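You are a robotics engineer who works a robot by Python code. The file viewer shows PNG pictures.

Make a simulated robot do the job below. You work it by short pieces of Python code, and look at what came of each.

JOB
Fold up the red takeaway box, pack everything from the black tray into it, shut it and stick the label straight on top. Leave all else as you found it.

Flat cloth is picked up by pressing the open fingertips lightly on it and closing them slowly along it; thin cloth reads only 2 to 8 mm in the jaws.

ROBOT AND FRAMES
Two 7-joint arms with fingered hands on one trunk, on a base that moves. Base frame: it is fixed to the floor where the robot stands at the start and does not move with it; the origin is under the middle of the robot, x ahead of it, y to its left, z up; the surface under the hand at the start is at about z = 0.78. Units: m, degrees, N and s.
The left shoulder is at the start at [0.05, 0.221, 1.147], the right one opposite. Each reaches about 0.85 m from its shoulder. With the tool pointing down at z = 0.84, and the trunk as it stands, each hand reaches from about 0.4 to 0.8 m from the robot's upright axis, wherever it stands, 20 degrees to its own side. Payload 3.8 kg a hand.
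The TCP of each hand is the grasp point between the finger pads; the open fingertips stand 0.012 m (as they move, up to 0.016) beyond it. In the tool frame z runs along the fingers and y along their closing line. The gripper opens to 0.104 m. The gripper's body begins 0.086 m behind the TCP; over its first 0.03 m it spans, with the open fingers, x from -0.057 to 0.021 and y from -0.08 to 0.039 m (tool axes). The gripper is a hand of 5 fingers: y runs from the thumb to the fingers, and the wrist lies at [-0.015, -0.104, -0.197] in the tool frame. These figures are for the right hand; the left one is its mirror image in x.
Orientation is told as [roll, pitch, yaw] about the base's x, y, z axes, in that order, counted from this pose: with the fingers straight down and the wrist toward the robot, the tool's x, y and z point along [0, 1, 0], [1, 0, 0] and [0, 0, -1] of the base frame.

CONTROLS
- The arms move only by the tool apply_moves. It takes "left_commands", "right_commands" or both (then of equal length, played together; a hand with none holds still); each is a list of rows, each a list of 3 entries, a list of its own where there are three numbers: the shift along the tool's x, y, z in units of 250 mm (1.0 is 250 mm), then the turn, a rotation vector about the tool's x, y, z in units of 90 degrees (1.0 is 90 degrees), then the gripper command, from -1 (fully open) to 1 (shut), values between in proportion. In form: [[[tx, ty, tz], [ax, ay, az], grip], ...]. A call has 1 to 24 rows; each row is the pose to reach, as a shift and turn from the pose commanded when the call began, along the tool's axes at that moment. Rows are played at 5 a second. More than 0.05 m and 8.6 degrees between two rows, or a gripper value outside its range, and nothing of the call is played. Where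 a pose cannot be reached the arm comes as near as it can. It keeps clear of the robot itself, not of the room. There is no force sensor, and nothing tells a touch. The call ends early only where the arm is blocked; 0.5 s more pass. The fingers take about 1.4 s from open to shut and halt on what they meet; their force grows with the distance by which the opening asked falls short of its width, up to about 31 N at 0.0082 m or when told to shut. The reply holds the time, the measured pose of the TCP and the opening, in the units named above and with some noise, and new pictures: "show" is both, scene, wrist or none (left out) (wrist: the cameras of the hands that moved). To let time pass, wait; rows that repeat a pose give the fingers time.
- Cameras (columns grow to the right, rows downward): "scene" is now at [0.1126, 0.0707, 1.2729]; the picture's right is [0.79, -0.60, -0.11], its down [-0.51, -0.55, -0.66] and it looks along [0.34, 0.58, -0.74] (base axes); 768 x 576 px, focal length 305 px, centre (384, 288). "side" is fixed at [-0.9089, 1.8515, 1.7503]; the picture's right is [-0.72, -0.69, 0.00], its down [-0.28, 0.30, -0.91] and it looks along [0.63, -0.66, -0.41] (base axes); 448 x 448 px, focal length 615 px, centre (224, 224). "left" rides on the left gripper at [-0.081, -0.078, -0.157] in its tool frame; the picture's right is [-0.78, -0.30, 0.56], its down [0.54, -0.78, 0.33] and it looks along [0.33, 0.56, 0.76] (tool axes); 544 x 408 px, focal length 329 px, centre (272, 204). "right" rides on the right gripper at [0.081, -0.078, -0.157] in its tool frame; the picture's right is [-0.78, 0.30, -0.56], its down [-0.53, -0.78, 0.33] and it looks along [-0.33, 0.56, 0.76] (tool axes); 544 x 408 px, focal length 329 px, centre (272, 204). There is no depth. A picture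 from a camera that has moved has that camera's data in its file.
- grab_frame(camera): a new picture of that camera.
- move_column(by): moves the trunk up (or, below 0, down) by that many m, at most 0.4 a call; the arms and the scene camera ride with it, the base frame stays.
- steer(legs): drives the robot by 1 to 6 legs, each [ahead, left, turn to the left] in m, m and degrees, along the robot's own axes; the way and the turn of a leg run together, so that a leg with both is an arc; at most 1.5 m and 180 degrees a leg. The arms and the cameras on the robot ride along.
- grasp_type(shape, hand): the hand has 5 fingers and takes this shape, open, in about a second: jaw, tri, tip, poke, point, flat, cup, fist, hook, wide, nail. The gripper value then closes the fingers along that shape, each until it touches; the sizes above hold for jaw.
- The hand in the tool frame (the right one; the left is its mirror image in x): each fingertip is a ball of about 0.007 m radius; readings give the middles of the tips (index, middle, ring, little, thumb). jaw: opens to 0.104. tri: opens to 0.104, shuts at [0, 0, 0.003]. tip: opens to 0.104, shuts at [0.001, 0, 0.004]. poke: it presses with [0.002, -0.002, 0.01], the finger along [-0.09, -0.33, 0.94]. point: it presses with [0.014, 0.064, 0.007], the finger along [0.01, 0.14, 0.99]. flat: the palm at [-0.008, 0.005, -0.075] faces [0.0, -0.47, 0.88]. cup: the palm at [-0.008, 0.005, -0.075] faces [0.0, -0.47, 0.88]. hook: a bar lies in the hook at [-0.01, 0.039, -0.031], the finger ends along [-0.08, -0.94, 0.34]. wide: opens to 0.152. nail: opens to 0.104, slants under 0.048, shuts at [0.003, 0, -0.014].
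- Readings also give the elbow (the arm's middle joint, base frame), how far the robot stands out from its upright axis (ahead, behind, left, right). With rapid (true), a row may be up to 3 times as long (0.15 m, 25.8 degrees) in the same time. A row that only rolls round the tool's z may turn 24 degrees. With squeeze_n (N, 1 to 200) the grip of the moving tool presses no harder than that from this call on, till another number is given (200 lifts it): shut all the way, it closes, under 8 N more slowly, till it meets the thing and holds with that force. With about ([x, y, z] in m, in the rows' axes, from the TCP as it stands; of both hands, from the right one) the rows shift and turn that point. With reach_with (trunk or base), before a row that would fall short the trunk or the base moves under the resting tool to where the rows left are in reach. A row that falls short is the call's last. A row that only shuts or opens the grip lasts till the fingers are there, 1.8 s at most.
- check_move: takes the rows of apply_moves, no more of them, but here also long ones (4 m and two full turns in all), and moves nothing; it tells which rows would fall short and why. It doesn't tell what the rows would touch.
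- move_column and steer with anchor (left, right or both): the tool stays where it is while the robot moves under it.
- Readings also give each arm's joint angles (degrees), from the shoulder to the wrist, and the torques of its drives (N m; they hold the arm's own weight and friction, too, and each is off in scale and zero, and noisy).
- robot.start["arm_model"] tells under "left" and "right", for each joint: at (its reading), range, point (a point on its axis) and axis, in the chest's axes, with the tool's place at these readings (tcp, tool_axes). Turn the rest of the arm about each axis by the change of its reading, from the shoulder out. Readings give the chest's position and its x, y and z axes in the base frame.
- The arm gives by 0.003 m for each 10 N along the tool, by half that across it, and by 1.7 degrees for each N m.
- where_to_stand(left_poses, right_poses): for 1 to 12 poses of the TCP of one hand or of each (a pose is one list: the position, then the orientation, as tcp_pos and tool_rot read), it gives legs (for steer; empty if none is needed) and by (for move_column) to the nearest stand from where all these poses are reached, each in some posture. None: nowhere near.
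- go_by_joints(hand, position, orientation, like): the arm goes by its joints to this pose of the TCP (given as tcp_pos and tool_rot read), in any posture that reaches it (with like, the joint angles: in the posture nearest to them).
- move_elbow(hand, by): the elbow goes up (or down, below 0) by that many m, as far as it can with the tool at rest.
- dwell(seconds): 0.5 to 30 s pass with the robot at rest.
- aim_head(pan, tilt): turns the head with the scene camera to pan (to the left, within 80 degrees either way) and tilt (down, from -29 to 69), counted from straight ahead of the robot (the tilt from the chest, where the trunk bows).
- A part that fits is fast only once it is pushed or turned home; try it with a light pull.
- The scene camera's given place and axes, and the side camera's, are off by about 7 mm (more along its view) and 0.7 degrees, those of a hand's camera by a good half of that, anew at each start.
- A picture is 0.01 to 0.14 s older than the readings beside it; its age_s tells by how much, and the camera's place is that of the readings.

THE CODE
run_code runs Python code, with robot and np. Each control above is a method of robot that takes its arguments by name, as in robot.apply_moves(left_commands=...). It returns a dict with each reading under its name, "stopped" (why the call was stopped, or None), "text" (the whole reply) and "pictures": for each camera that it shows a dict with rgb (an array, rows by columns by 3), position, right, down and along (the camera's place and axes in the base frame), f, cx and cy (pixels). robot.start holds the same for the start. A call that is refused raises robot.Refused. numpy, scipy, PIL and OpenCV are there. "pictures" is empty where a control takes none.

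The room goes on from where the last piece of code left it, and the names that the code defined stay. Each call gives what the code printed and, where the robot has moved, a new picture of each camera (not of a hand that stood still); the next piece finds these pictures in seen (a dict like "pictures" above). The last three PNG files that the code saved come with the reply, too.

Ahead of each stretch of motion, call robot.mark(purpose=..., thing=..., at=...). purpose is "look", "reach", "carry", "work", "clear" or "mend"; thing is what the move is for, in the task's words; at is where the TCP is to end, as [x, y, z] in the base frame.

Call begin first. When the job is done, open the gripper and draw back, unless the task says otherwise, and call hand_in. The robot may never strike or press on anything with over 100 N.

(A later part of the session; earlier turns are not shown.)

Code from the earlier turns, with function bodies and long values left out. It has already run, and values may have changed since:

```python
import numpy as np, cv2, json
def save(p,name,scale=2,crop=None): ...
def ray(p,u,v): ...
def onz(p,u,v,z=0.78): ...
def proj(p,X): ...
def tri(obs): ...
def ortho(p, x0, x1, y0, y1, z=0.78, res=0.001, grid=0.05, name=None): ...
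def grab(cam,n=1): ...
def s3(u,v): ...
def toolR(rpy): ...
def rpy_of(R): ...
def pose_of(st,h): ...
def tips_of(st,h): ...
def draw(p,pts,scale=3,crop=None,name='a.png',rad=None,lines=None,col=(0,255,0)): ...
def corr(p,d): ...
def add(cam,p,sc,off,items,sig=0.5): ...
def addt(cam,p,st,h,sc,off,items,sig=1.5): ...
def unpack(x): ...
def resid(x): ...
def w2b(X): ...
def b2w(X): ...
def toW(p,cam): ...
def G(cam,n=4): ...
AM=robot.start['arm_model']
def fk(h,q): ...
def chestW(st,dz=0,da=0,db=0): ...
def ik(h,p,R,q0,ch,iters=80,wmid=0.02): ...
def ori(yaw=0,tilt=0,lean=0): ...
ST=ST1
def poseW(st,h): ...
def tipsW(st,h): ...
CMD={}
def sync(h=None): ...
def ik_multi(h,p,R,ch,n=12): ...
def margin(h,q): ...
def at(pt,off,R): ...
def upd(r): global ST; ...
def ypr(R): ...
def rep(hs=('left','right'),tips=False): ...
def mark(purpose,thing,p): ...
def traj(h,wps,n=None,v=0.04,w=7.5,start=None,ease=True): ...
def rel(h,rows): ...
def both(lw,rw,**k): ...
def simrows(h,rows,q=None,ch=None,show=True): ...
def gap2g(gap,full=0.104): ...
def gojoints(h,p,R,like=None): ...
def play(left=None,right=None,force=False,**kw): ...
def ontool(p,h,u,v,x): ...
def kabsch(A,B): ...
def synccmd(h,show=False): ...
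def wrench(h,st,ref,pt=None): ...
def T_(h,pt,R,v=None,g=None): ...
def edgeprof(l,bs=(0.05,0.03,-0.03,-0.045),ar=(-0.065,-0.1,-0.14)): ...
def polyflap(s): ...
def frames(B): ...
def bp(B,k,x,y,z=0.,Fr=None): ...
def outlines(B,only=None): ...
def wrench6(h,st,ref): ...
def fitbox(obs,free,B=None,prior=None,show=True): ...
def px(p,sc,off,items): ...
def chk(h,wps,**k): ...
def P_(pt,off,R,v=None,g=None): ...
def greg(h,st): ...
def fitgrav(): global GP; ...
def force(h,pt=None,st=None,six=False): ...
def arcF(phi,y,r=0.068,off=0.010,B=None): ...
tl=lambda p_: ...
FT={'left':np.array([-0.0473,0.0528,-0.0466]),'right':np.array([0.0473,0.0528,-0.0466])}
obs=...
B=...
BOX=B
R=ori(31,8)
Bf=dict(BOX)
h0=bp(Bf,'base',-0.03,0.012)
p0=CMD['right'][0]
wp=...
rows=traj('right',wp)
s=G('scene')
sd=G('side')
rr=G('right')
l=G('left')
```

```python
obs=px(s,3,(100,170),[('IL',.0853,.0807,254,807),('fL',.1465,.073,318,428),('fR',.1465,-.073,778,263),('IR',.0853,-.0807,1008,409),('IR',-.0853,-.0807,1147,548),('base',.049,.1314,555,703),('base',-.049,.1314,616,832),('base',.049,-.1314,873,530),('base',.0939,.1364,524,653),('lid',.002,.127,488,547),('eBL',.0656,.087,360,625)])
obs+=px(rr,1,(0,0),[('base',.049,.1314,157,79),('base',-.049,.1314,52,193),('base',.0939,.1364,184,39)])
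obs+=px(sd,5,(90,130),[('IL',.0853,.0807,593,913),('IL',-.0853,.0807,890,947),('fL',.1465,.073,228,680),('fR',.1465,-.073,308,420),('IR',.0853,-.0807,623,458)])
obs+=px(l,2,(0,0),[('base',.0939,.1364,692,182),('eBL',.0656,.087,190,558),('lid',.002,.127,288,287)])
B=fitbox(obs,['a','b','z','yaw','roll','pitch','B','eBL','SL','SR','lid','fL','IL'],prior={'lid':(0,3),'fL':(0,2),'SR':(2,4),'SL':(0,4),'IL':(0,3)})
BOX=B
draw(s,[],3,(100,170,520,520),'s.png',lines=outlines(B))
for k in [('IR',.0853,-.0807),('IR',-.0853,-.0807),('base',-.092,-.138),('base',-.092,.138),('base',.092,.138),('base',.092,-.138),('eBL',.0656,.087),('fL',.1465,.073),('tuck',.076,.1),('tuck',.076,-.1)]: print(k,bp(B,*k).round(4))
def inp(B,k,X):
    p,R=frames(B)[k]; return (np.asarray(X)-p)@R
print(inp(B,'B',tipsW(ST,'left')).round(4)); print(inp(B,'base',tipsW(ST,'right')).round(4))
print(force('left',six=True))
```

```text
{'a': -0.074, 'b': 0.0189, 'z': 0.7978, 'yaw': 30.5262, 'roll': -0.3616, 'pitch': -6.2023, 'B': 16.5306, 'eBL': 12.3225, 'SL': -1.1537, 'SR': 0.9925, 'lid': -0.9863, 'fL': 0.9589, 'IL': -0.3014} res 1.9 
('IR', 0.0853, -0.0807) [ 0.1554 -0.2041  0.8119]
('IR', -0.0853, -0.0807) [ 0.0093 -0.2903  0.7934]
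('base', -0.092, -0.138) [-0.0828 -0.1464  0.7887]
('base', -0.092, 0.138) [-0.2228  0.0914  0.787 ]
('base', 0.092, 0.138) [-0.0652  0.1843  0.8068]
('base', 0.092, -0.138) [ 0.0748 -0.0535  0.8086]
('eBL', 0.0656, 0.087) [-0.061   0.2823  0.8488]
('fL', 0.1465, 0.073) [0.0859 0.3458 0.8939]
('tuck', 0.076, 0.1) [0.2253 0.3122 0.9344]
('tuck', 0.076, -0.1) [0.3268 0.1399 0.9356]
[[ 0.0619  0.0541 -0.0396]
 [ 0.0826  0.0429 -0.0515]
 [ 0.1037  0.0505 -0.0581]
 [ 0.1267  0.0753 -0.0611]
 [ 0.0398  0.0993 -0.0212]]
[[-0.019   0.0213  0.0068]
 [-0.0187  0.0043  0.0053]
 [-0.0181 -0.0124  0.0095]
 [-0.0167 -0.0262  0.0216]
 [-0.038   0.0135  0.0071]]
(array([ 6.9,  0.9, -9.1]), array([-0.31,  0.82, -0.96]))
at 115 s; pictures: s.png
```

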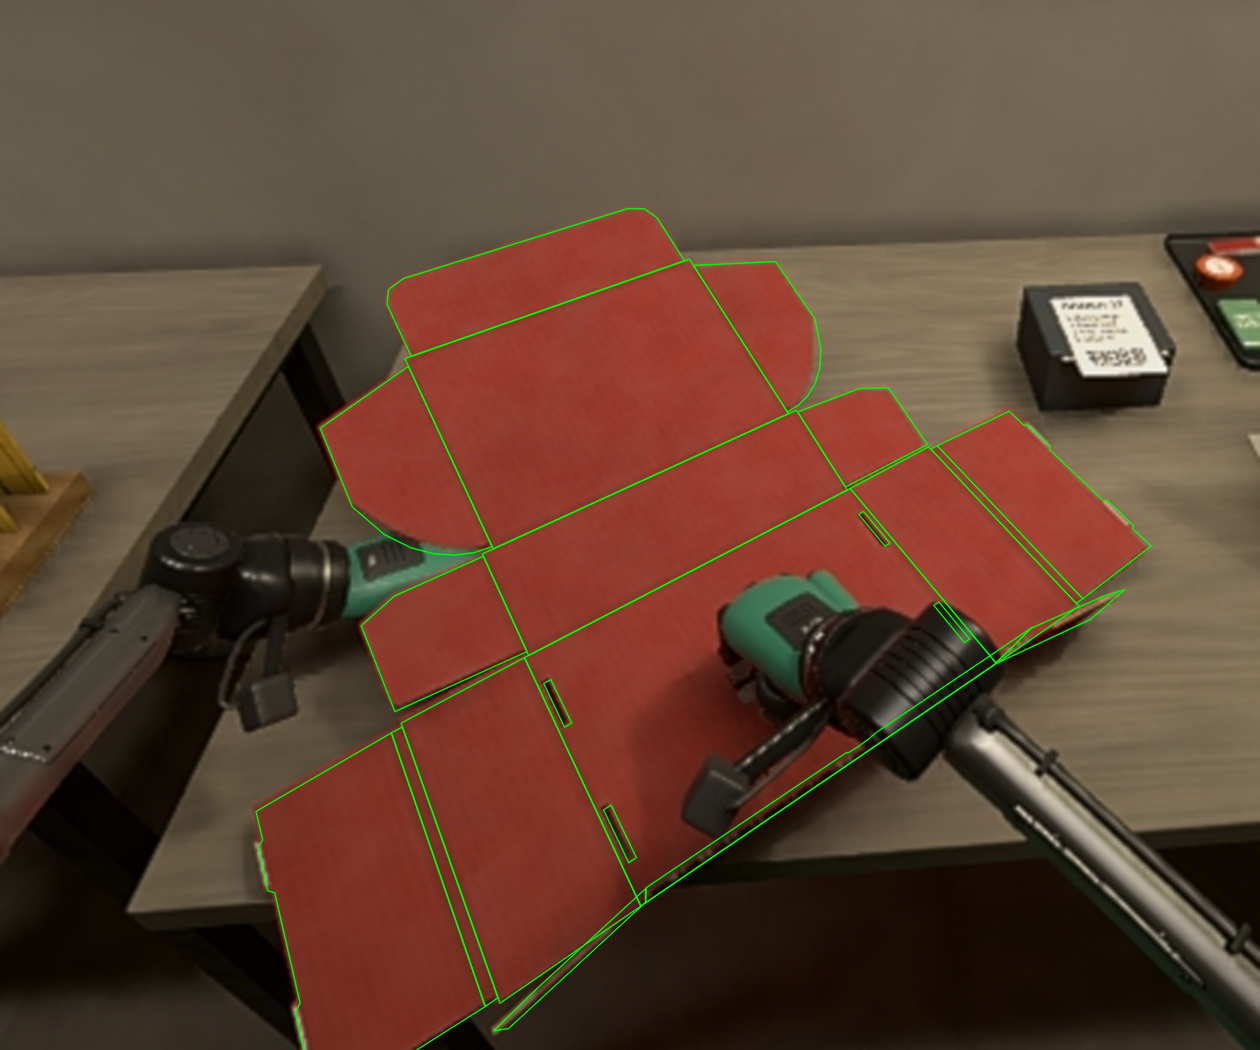

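```python
Bf=dict(BOX); Bf.update(z=0.7813,roll=0,pitch=0,a=-0.074,b=0.0195,yaw=30.5)
def arcB(th,r=0.077,y=0.108,d=-0.0085,B=None):
    B2=dict(B or Bf);B2['B']=th; return bp(B2,'B',r,y,d)
FTL=FT['left']
def oriB(th): return ori(Bf['yaw']-90,np.interp(th,[70,138],[18,9]),np.interp(th,[70,138],[0,LEAN]))
for LEAN in (12,-12):
    R=oriB(138); print(LEAN,(R@(np.array([0.055,0.076,-0.037])-FTL)).round(3))
LEAN=-12 if (ori(Bf['yaw']-90,9,-12)@(np.array([0.055,0.076,-0.037])-FTL))[2]>(ori(Bf['yaw']-90,9,12)@(np.array([0.055,0.076,-0.037])-FTL))[2] else 12
print(LEAN)
wl=[P_(arcB(t),FTL,oriB(t),0.011) for t in (42,55,70,85,100,115,127,138)]
rows=traj('left',wl); print(len(rows))
simrows('left',rows)
print(AM['left']['range'])
for t in (42,70,100,138):
    B2=dict(Bf);B2['B']=t; p,R=P_(arcB(t),FTL,oriB(t))[:2]
    T=np.array(ST['left_fingertips']+[[-0.081,-0.078,-0.157],[-0.03,-0.02,-0.075],[-0.012,0.025,-0.068]])
    print(t,inp(B2,'B',T@R.T+p).round(3).tolist())
```

```text
12 [0.093 0.03  0.014]
-12 [ 0.09   0.029 -0.026]
12
15
left 15 rows worst [0.    0.002] margin 39 q [ 14.  41. -24.  96.  68. -48. -54.] elbow [-0.47  0.41  1.  ]
[[-66.0, 170.0], [-23.0, 147.0], [-147.0, 147.0], [2.0, 144.0], [-164.0, 164.0], [-115.0, 115.0], [-172.0, 172.0]]
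42 [[0.092, 0.063, -0.034], [0.108, 0.052, -0.052], [0.126, 0.06, -0.065], [0.147, 0.086, -0.075], [0.077, 0.108, -0.008], [0.09, 0.27, 0.065], [0.087, 0.189, -0.013], [0.106, 0.144, -0.02]]
70 [[0.079, 0.063, -0.038], [0.084, 0.052, -0.061], [0.094, 0.06, -0.081], [0.107, 0.086, -0.1], [0.077, 0.108, -0.008], [0.123, 0.27, 0.051], [0.084, 0.189, -0.018], [0.097, 0.144, -0.032]]
100 [[0.063, 0.064, -0.036], [0.058, 0.053, -0.059], [0.059, 0.061, -0.081], [0.065, 0.086, -0.104], [0.077, 0.108, -0.008], [0.154, 0.265, 0.025], [0.085, 0.189, -0.02], [0.088, 0.143, -0.038]]
138 [[0.048, 0.065, -0.022], [0.03, 0.055, -0.039], [0.02, 0.062, -0.059], [0.016, 0.086, -0.083], [0.077, 0.108, -0.008], [0.172, 0.258, -0.028], [0.083, 0.188, -0.027], [0.073, 0.142, -0.041]]
at 115 s; pictures: none, as the robot has not moved
```

```python
wl=[P_(arcB(t),FTL,oriB(t),0.010) for t in (42,55,70,85,100,112)]
rl=traj('left',wl)
rr_=traj('right',[(CMD['right'][0]+[0,0,-0.009],None,None,0.002)],ease=False)
mark('work','fold the back wall of the box',rl[-1][0])
play(left=rl,right=rr_)
rep(['left','right']); print(force('right'),force('left',tipsW(ST,'left')[4]))
s=G('scene');sd=G('side');rr=G('right');l=G('left')
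save(s,'s.png',3,(100,170,520,520)); save(sd,'sd.png',5,(90,130,300,330)); save(l,'l.png',2)
```

```text
left p [-0.0499  0.2121  0.8077] err mm [-1.   0.6  3.9] ytl [-59.2  13.4   6.5] gap 0.0 q [ 23.  43. -29.  86.  85. -48. -61.] tq [8.37, 5.27, 3.61, 5.97, 0.81, -0.5, -0.26]
right p [-0.1041  0.0188  0.7975] err mm [ 3.8  2.9 16.5] ytl [31.3  8.9  0.1] gap 0.0053 q [ 15.  16. -40. 102.  10. -55.  14.] tq [-4.39, 4.18, -3.63, -2.41, 0.65, -2.13, -0.39]
[-0.1 -4.2 27.1] [5.3 1.1 0.3]
at 118 s; pictures: scene, right, left, side, s.png, sd.png, l.png
```

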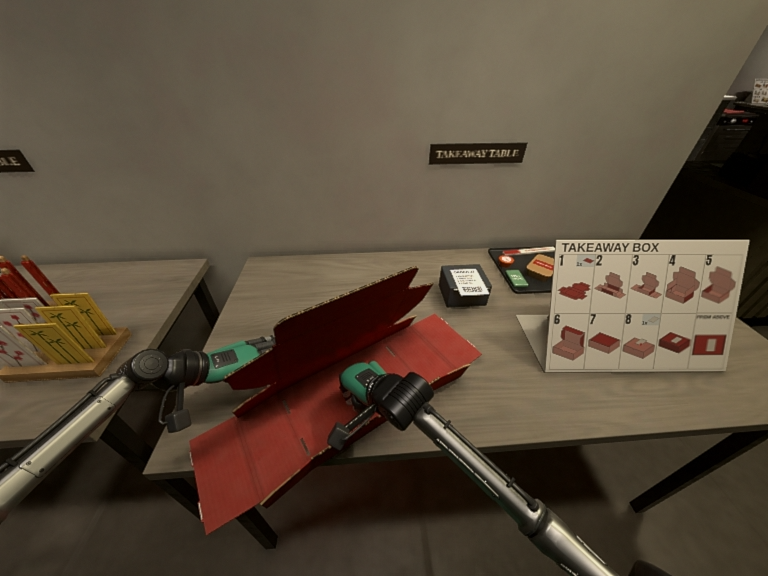

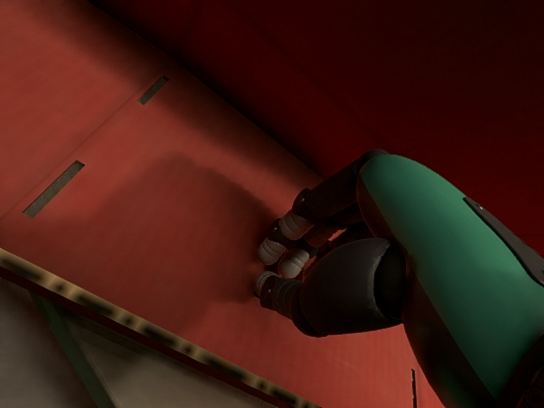

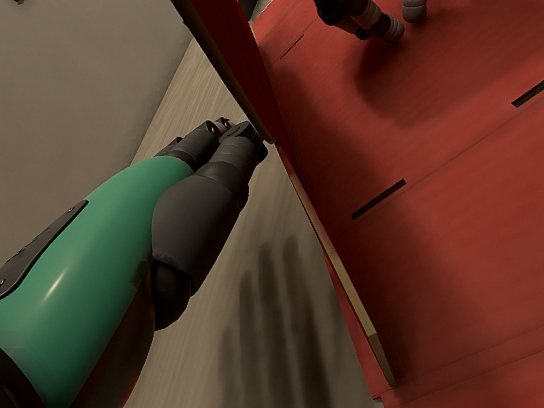

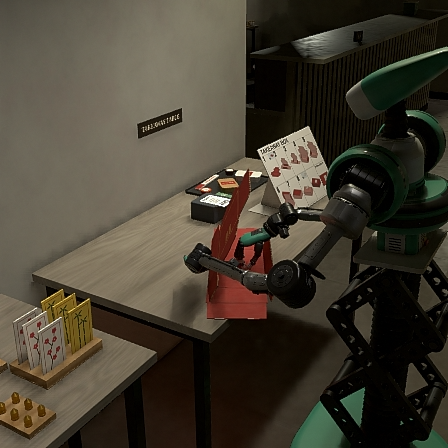

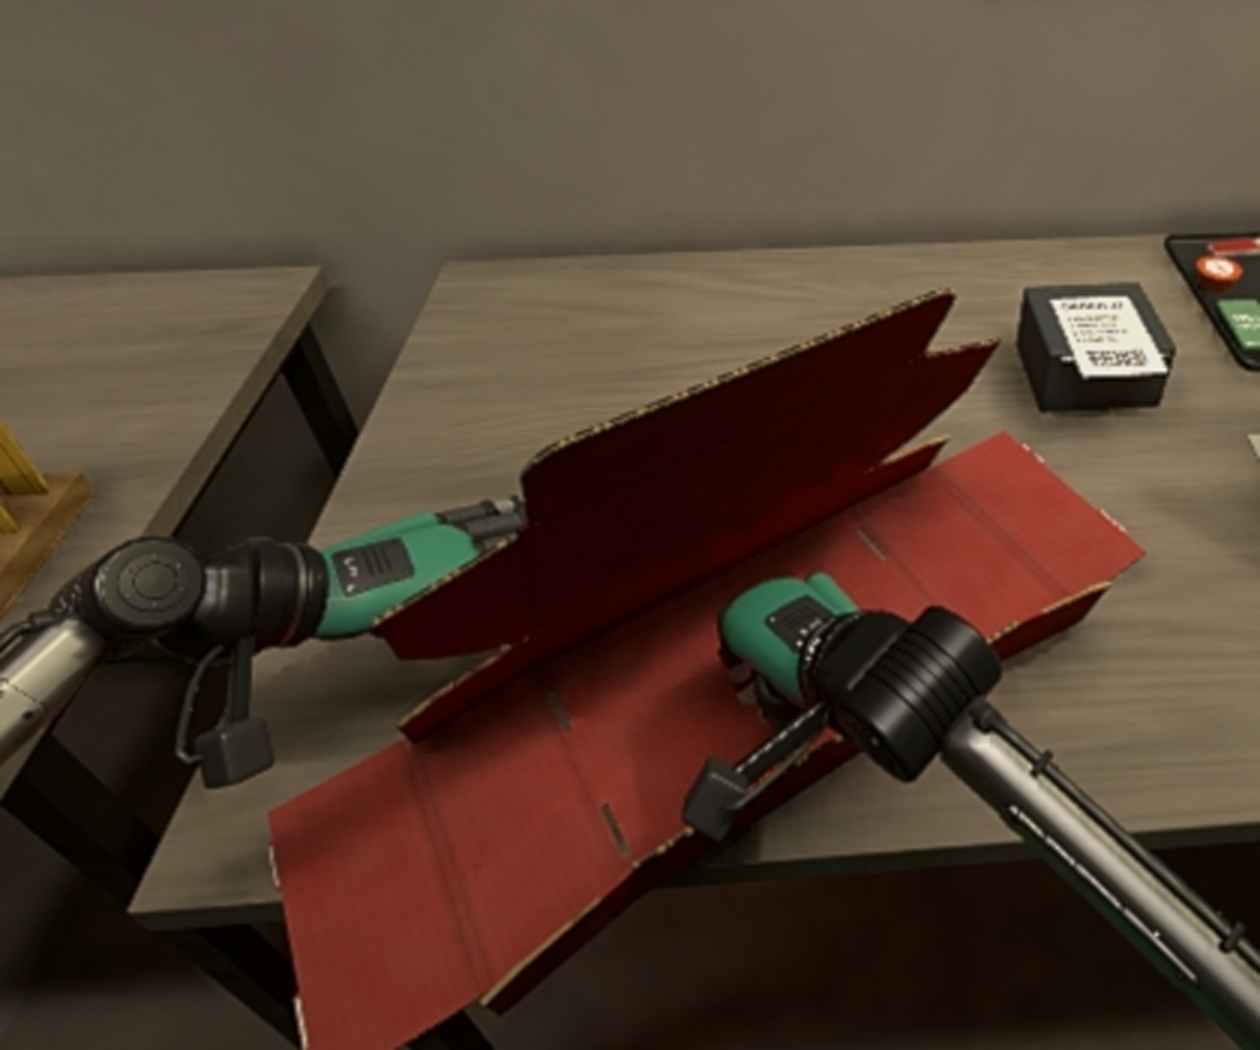

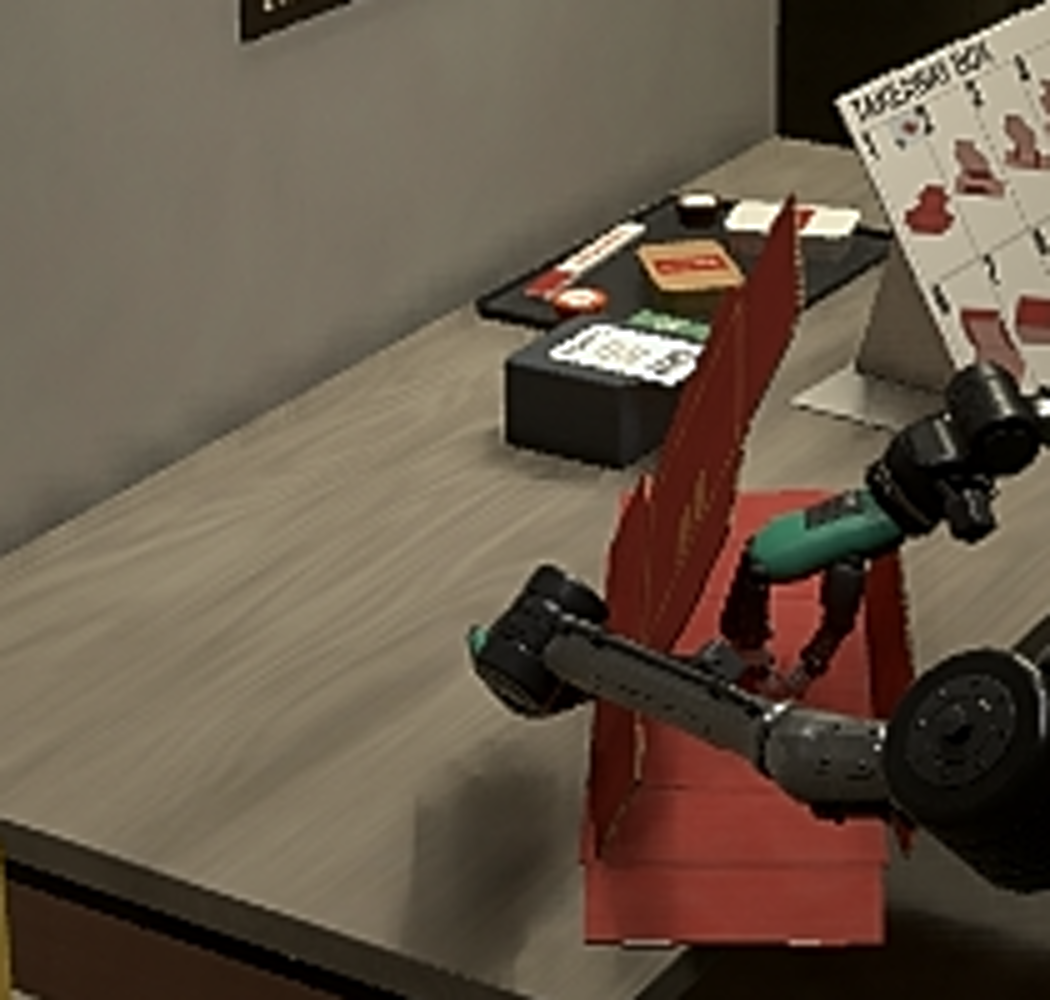

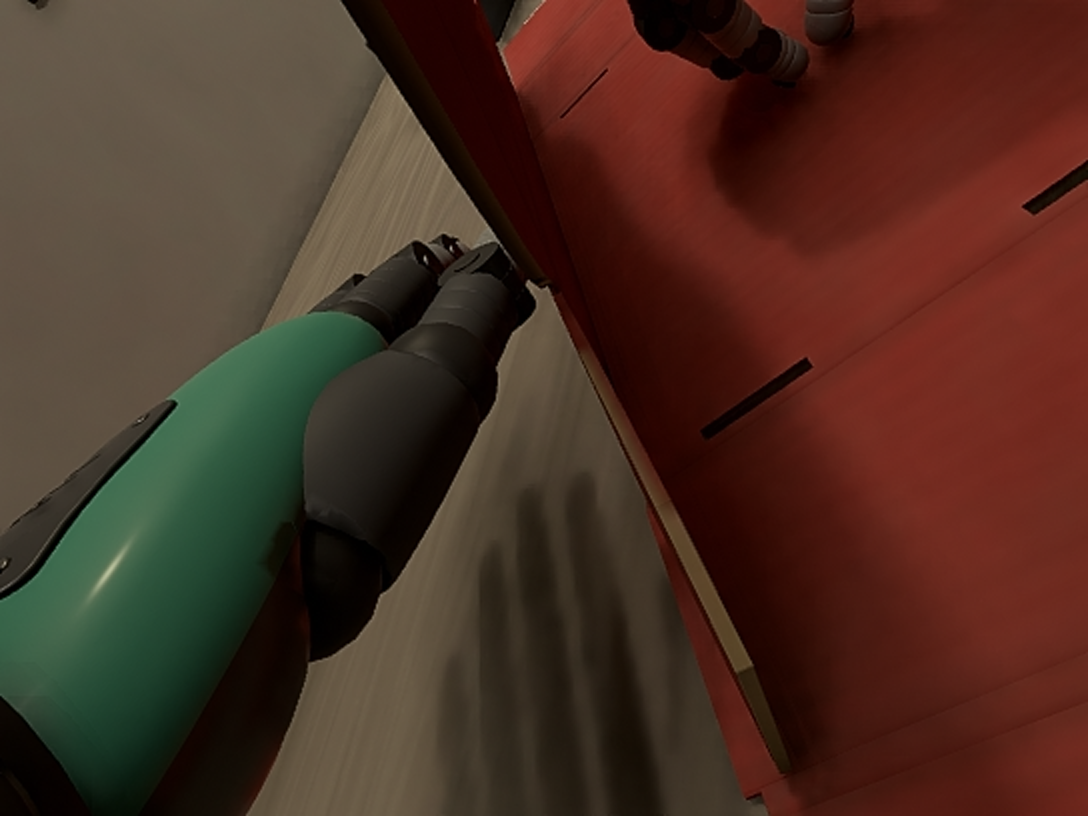

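```python
obs=px(s,3,(100,170),[('IL',.0853,.0807,269,814),('fL',.1465,.073,376,626),('fR',.1465,-.073,998,341),('IR',.0853,-.0807,1005,432),('IR',-.0853,-.0807,1146,553),('base',.049,.1314,560,710),('base',-.049,.1314,614,829),('base',.049,-.1314,873,544),('eBL',.0656,.087,399,729),('eBR',.0656,-.087,947,439),('eFL',-.0637,.087,483,1002),('F',-.082,.135,637,866),('eFR',-.0637,-.087,1110,585)])
obs+=px(rr,1,(0,0),[('base',.049,.1314,153,90),('base',-.049,.1314,55,188)])
obs+=px(sd,5,(90,130),[('IL',.0853,.0807,585,942),('IL',-.0853,.0807,884,942),('IR',.0853,-.0807,622,491)])
obs+=px(l,2,(0,0),[('base',.049,.1314,757,398),('base',.049,-.1314,585,93),('eBL',.0656,.087,744,669)])
BOX.update(B=110,z=0.783,pitch=0)
B=fitbox(obs,['a','b','z','yaw','roll','pitch','B','eBL','SL','SR','lid','F','eFL','eFR','eBR'],prior={'lid':(0,3),'SR':(1,2),'SL':(0,2),'eBR':(0,3),'eFR':(-8,4)})
BOX=B
draw(s,[],3,(100,170,520,520),'s.png',lines=outlines(B))
print(inp(B,'B',tipsW(ST,'left')).round(4)); print(inp(B,'base',tipsW(ST,'right')).round(4))
```

```text
{'a': -0.0695, 'b': 0.0212, 'z': 0.7839, 'yaw': 29.8265, 'roll': 0.0693, 'pitch': 1.4638, 'B': 115.7522, 'eBL': 5.3847, 'SL': -0.3886, 'SR': 0.624, 'lid': -2.2539, 'F': 74.6024, 'eFL': -7.6535, 'eFR': -6.411, 'eBR': -0.1227} res 1.9 
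[[ 0.0631  0.0681 -0.0325]
 [ 0.0522  0.058  -0.0543]
 [ 0.0483  0.066  -0.0759]
 [ 0.0497  0.091  -0.0989]
 [ 0.0831  0.1115 -0.0109]]
[[-0.0215  0.0216  0.0115]
 [-0.0207  0.0046  0.0103]
 [-0.0205 -0.0121  0.0147]
 [-0.0206 -0.0257  0.0271]
 [-0.0403  0.0156  0.0076]]
at 118 s; pictures: s.png
```

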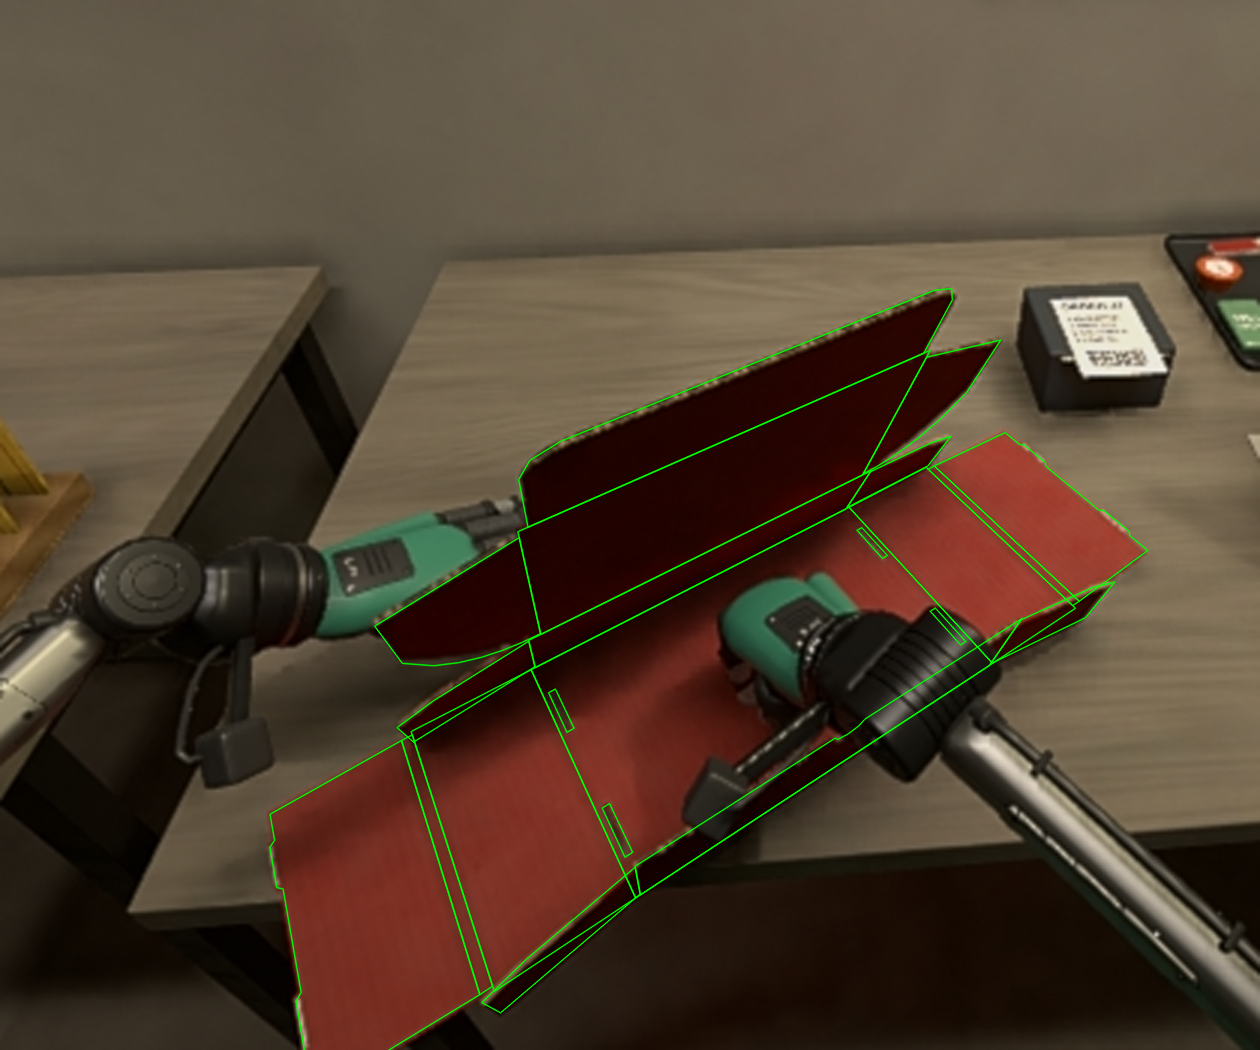

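```python
Bf.update(a=-0.0695,b=0.0212,yaw=29.9,z=0.782)
wl=[P_(arcB(t,r=0.078,y=0.11),FTL,oriB(t),0.007) for t in (124,132,139)]
rl=traj('left',wl)
mark('work','fold the back wall of the box',rl[-1][0])
play(left=rl)
rep(['left','right']); print(force('right'),force('left',tipsW(ST,'left')[4]))
s=G('scene');sd=G('side');rr=G('right');l=G('left')
save(s,'s.png',3,(100,170,520,520)); save(sd,'sd.png',5,(130,130,340,330)); save(l,'l.png',2)
```

```text
left p [-0.0707  0.2053  0.7981] err mm [-0.5  2.1  3.8] ytl [-59.7  10.4  11. ] gap 0.0 q [ 18.  46. -30.  94.  76. -44. -55.] tq [6.93, 3.31, 2.2, 4.97, 0.51, -0.33, -0.36]
right p [-0.1049  0.0178  0.7963] err mm [ 3.   2.  15.3] ytl [31.2  8.8  0.4] gap 0.0068 q [ 15.  16. -40. 102.  10. -55.  14.] tq [-3.48, 3.86, -3.12, -1.3, 0.46, -1.9, -0.42]
[ 0.  -3.2 24.4] [3.2 4.2 4.6]
at 119 s; pictures: scene, left, side, s.png, sd.png, l.png
```

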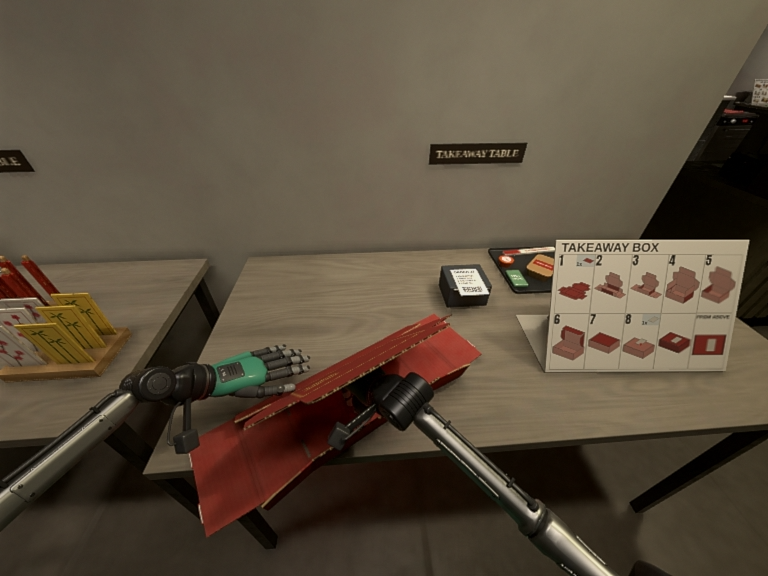

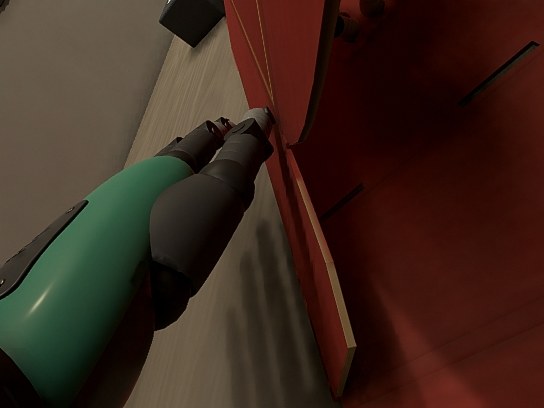

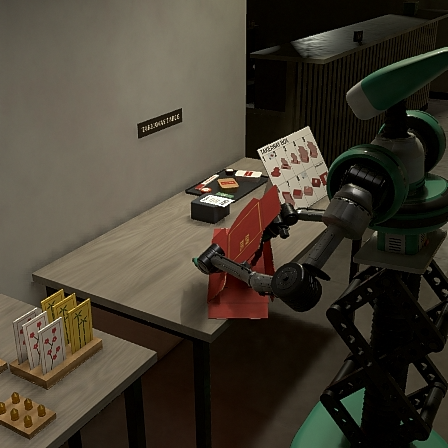

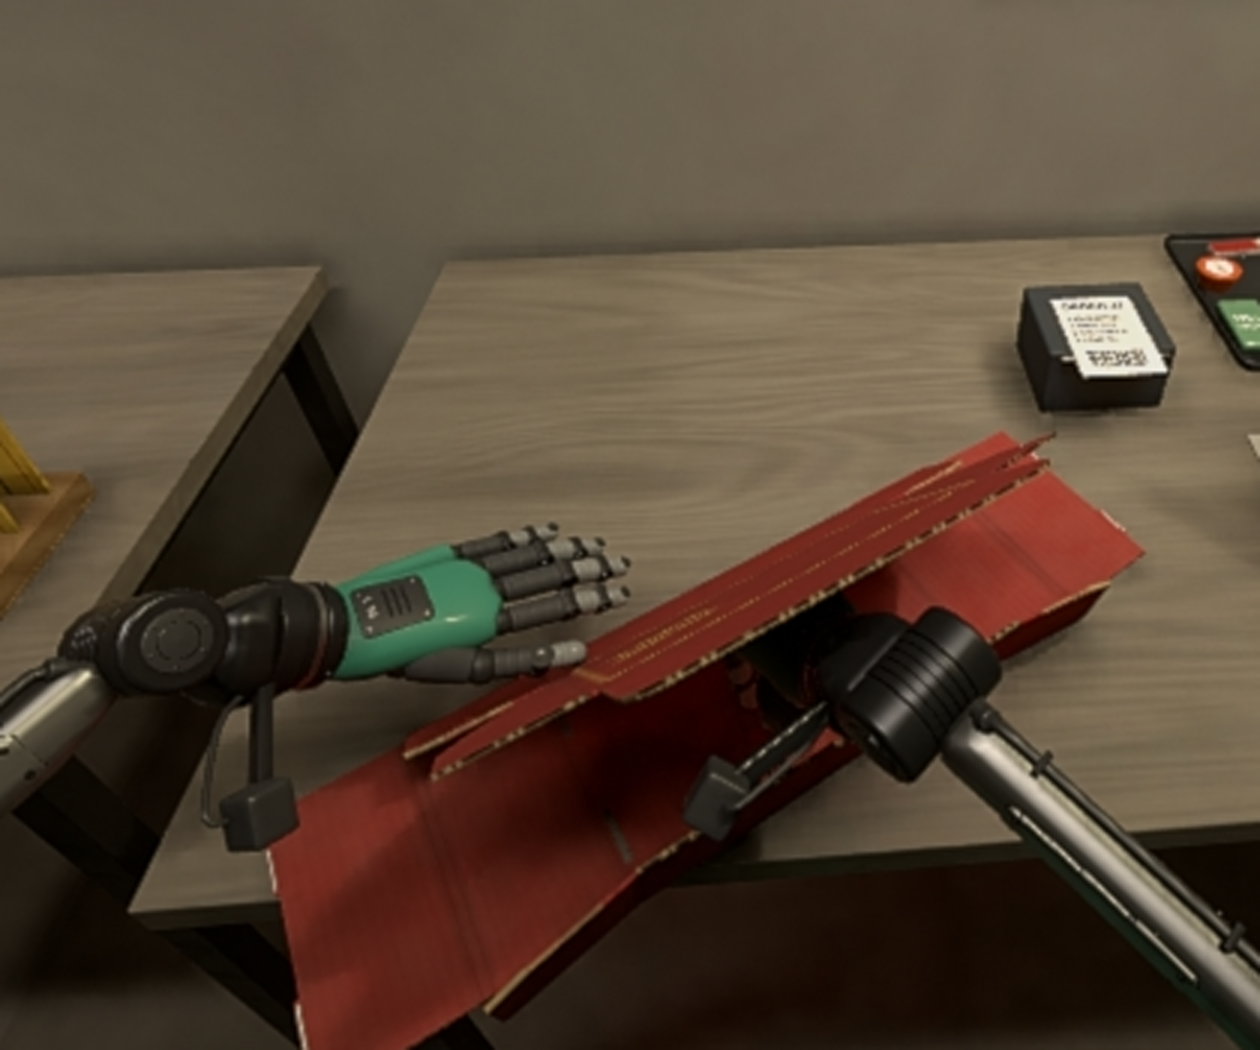

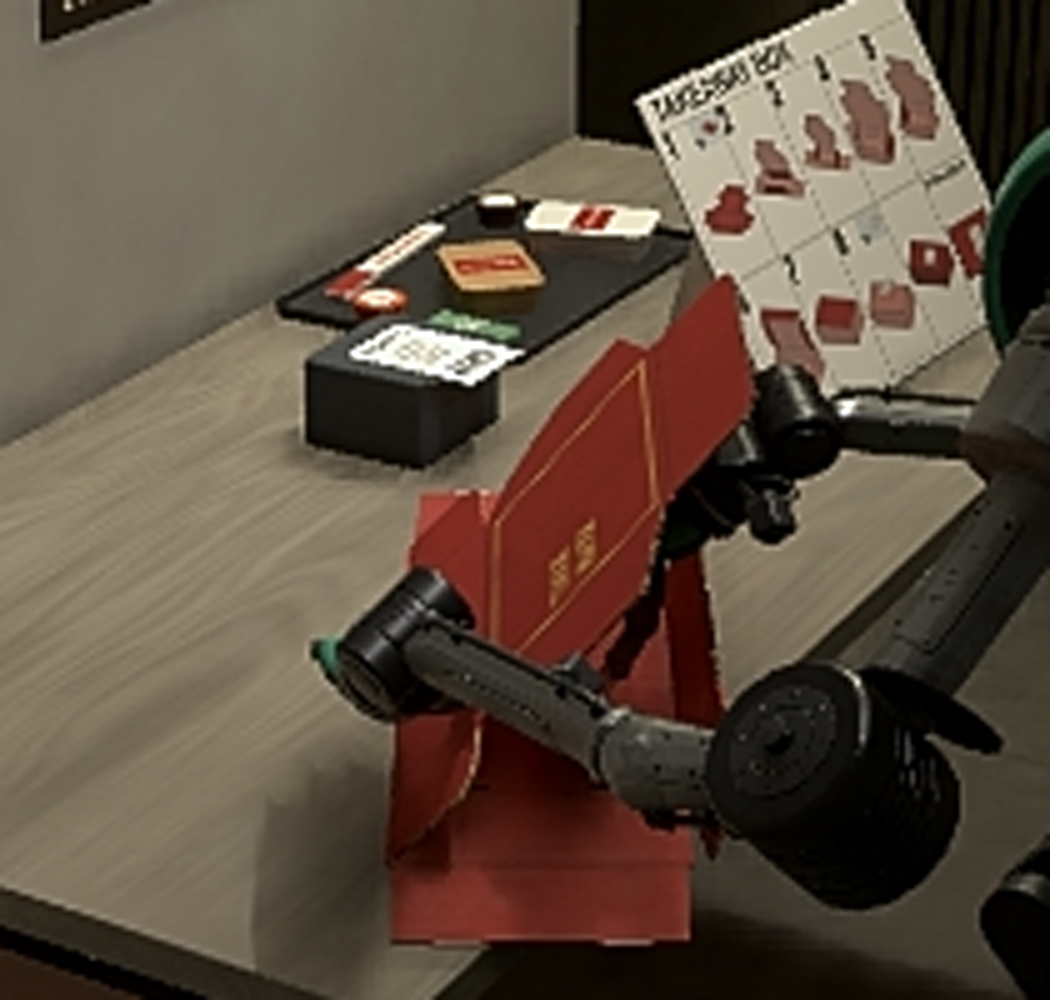

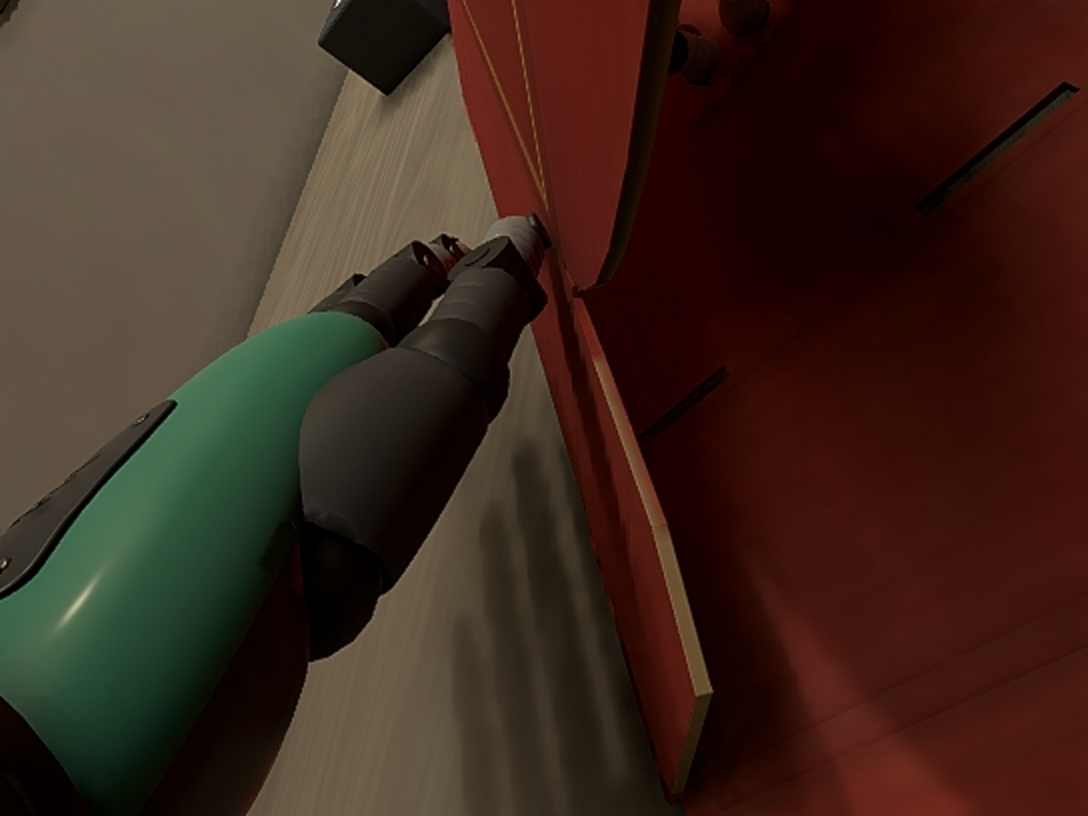

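```python
obs=px(s,3,(100,170),[('fL',.1465,.073,433,777),('fR',.1465,-.073,1055,435),('IR',.0853,-.0807,1004,432),('IR',-.0853,-.0807,1145,553),('eBL',.0656,.087,405,756),('eFL',-.0637,.087,487,1008),('F',-.082,.135,640,870),('eFR',-.0637,-.087,1110,585)])
obs+=px(sd,5,(130,130),[('IL',.0853,.0807,389,940),('IL',-.0853,.0807,688,940),('IR',.0853,-.0807,421,493),('fR',.1465,-.073,618,339)])
obs+=px(l,2,(0,0),[('eBL',.0656,.087,704,695),('lid',.002,.127,590,290),('base',.049,.1314,683,403),('base',-.049,.1314,996,148)])
BOX.update(B=135)
B=fitbox(obs,['a','b','z','yaw','roll','pitch','B','eBL','lid','F','eFL'],prior={'lid':(0,10),'roll':(0,0.3)})
BOX=B
print(inp(B,'B',tipsW(ST,'left')).round(4))
```

```text
{'a': -0.072, 'b': 0.0205, 'z': 0.7792, 'yaw': 30.0277, 'roll': -0.3904, 'pitch': 3.4434, 'B': 137.2584, 'eBL': -2.6299, 'lid': -6.2168, 'F': 73.5923, 'eFL': -7.8424} res 6.4 [-0.2  0.1 -0.9  0.5  0.3  2.   1.3 -0.7  0.9  0.2 -0.9  0.5 -1.4  0.4  1.7 -1.   1.3  3.9  0.7  0.8  0.7  1.7 -0.5  0.6 -0.1  0.1 -1.2 -6.4  3.5  5.9 -2.9  0.8 -0.6
 -1.3]
[[ 0.0585  0.0689 -0.031 ]
 [ 0.0419  0.0587 -0.0487]
 [ 0.0328  0.0662 -0.0689]
 [ 0.0292  0.0903 -0.0926]
 [ 0.0876  0.113  -0.0154]]
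at 119 s; pictures: none, as the robot has not moved
```

```python
TL_FLAT=np.array([[-0.0126, 0.096, -0.025], [0.0113, 0.1054, -0.0189], [0.0332, 0.0986, -0.0235], [0.0551, 0.0766, -0.0373], [-0.0409, 0.0561, -0.0468]])
FLAT={'left':TL_FLAT,'right':TL_FLAT*[-1,1,1]}
def earpose(h,B,ear,phi,R,r=0.06,xe=0.035,gap=0.0085):
    B2=dict(B);B2[ear]=phi; p,Re=frames(B2)[ear]
    sx=1 if ear[1]=='B' else -1; sy=1 if ear[2]=='L' else -1
    T=(FLAT[h]-FLAT[h][1])@R.T@Re   # tips rel. to the middle tip, ear axes
    m=np.array([sx*xe,sy*r,0.]); Q=T+m
    ok=(Q[:,1]*sy<0.092)&(Q[:,1]*sy>0.0)
    m[2]=-gap-T[ok,2].max()
    return p+Re@m-R@FLAT[h][1]
Bp=dict(Bf); Bp.update(B=76,F=75,eBL=0,eFL=-8,a=-0.070,b=0.021)
Y=Bp['yaw']
def earB(phi,gap=0.0085):
    R=ori(Y+np.interp(phi,[30,70,105,148],[-95,-85,-72,-55]),0); return (earpose('left',Bp,'eBL',phi,R,gap=gap,r=np.interp(phi,[0,70],[0.056,0.06])),R,None,0.016)
def earF(phi,gap=0.0085):
    R=ori(Y+np.interp(phi,[0,70,105,148],[-100,-100,-104,-112]),-8); return (earpose('left',Bp,'eFL',phi,R,gap=gap,r=np.interp(phi,[0,70,140],[0.06,0.06,0.07])),R,None,0.016)
wl=[earB(0,0.025)]+[earB(t) for t in (15,40,65,90,110,130,148)]
rows=traj('left',wl); o=simrows('left',rows)
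for w in wl: print(inp(Bp,'base',w[0]+w[1]@FLAT['left'][1]).round(3),(w[0]+w[1]@[0.015,-0.104,-0.197]).round(3))
wl2=[earF(-8,0.025)]+[earF(t) for t in (15,40,65,90,110,130,148)]
for w in wl2:
    q,e,pts=ik('left',w[0],w[1],o[-1][0],chestW(ST)); print(inp(Bp,'base',w[0]+w[1]@FLAT['left'][1]).round(3),(w[0]+w[1]@[0.015,-0.104,-0.197]).round(3),q.round(0),np.round(e,3),pts[3].round(2))
chk('left',wl); chk('left',wl2)
print(ST['text'][-900:])
```

```text
left 26 rows worst [0.    0.001] margin 24 q [  5.  45. -29. 120.  28. -58.  17.] elbow [-0.51  0.42  1.  ]
[0.148 0.191 0.022] [-0.122  0.452  0.982]
[0.113 0.197 0.031] [-0.155  0.44   0.991]
[0.079 0.193 0.039] [-0.19   0.415  0.999]
[0.053 0.171 0.046] [-0.222  0.372  1.006]
[0.042 0.144 0.048] [-0.243  0.324  1.009]
[0.043 0.122 0.048] [-0.252  0.286  1.008]
[0.051 0.103 0.046] [-0.253  0.25   1.007]
[0.062 0.089 0.044] [-0.249  0.221  1.004]
[-0.184  0.183  0.011] [-0.38   0.261  0.999] [-15.  80. -33. 138.  48. -39. -15.] [0.    0.004] [-0.54  0.51  1.15]
[-0.136  0.207  0.024] [-0.35   0.305  1.012] [-15.  90. -29. 135.  67. -31. -25.] [0.    0.003] [-0.52  0.51  1.2 ]
[-0.082  0.197  0.039] [-0.298  0.324  1.026] [ -6.  84. -27. 128.  80. -41. -37.] [0.    0.001] [-0.53  0.51  1.17]
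[-0.055  0.175  0.046] [-0.264  0.318  1.034] [  3.  75. -29. 123.  79. -51. -38.] [0.    0.001] [-0.52  0.5   1.13]
[-0.04   0.144  0.05 ] [-0.228  0.3    1.038] [ 13.  66. -33. 118.  77. -60. -40.] [0. 0.] [-0.5   0.48  1.09]
[-0.039  0.121  0.051] [-0.207  0.284  1.038] [ 19.  60. -36. 115.  75. -64. -42.] [0. 0.] [-0.48  0.47  1.07]
[-0.045  0.097  0.049] [-0.19   0.263  1.036] [ 24.  55. -39. 111.  74. -67. -44.] [0.    0.001] [-0.46  0.45  1.06]
[-0.054  0.083  0.046] [-0.18   0.247  1.034] [ 27.  52. -42. 109.  73. -69. -46.] [0.    0.001] [-0.45  0.44  1.05]
left every row is in reach
left every row is in reach
3.7, -54.9]
left_joint torques: [6.93, 3.31, 2.2, 4.97, 0.51, -0.33, -0.36]
left_elbow: [-0.1499, 0.8231, 1.0213]
right_tcp_pos: [0.289, 0.507, 0.7963]
right_tool_rot: [0.4, -8.8, 44.1]
right_finger_gap: 0.0068
right_shape: jaw
right_fingertips: [[0.0062, 0.0099, 0.0032], [-0.0108, 0.01, 0.0044], [-0.0275, 0.0106, 0.0], [-0.0411, 0.0124, -0.0122], [0.0012, -0.0108, 0.003]]
right_joint angles: [15.3, 16.0, -40.3, 102.1, 9.8, -55.3, 14.2]
right_joint torques: [-3.48, 3.86, -3.12, -1.3, 0.46, -1.9, -0.42]
right_elbow: [0.0128, 0.138, 0.9482]
left joints allow a turn about the tool's z of: [160.0, -90.0]
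trunk travel left (down, up): [-0.295, 0.161]
robot x, y, heading: [-0.1624, 0.388, 13.5]
stands out: [0.58, 0.376, 0.5, 0.354]
chest position: [-0.1697, 0.3842, 1.2238]
chest axes: [[0.9706, 0.2309, -0.0677], [-0.2315, 0.9728, -0.0001], [0.0659, 0.0158, 0.9977]]
head pan, tilt: [-4.9, 35.1]
at 119 s; pictures: scene, side
```

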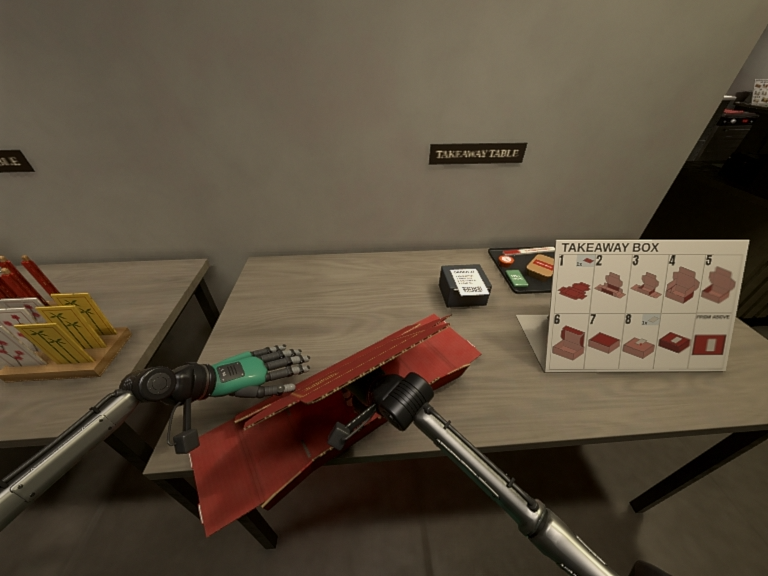

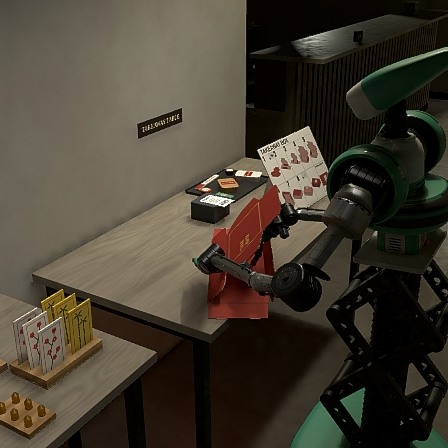

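```python
def earB(phi,gap=0.0085,xe=0.035):
    R=ori(Y+np.interp(phi,[30,70,105,148],[-95,-85,-72,-55]),0); return (earpose('left',Bp,'eBL',phi,R,gap=gap,xe=xe,r=np.interp(phi,[0,70],[0.056,0.06])),R,None,0.016)
wl=[P_(arcB(145,r=0.078,y=0.11),FTL,oriB(138),0.005)]+[P_(arcB(t,r=0.076,y=0.11),FTL,oriB(t),0.016) for t in (130,110,90)]+[P_(arcB(70,r=0.072,y=0.13),FTL,ori(Y-90,12),0.016)]
e0=earB(0,0.028,0.05)
wl+=[((wl[-1][0]+e0[0])/2+bp(Bf,'base',0.012,0)-bp(Bf,'base',0,0),ori(Y-93,6),None,0.03),e0[:3]+(0.03,)]
rl=traj('left',wl); print(len(rl))
for p,R,g in rl[::2]: print(inp(Bp,'B',FLAT['left'][[0,4]]@R.T+p).round(3).tolist())
mark('work','set the crease of the back wall and let it rise',rl[-1][0])
play(left=rl)
rep(['left','right']); print(force('right'),force('left',tipsW(ST,'left')[4]))
s=G('scene');sd=G('side');rr=G('right');l=G('left')
save(s,'s.png',3,(100,170,520,520)); save(sd,'sd.png',5,(130,130,340,330)); save(l,'l.png',2)
```

```text
13
[[0.039, 0.067, 0.034], [0.041, 0.11, 0.066]]
[[0.047, 0.067, 0.027], [0.048, 0.11, 0.059]]
[[0.068, 0.066, -0.001], [0.07, 0.11, 0.029]]
[[0.071, 0.074, -0.031], [0.074, 0.118, -0.001]]
[[0.063, 0.107, -0.048], [0.071, 0.151, -0.017]]
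[[0.057, 0.163, -0.042], [0.069, 0.206, -0.012]]
[[0.05, 0.202, -0.028], [0.066, 0.245, 0.001]]
left p [-0.0876  0.3545  0.7981] err mm [-1.6  0.1 -1. ] ytl [-65.3   0.9  -0.1] gap 0.0 q [ 27.  51. -26.  73.  92. -68. -74.] tq [10.92, 7.99, 5.68, 3.94, 0.76, 0.14, -0.03]
right p [-0.1056  0.0185  0.7954] err mm [ 2.3  2.6 14.4] ytl [31.4  8.7  0.2] gap 0.0066 q [ 15.  16. -40. 102.  10. -55.  14.] tq [-2.33, 3.84, -1.86, -1.44, 0.15, -1.8, -0.43]
[-1.4 -2.3 23.8] [0.5 0.1 0. ]
at 123 s; pictures: scene, left, side, s.png, sd.png, l.png
```

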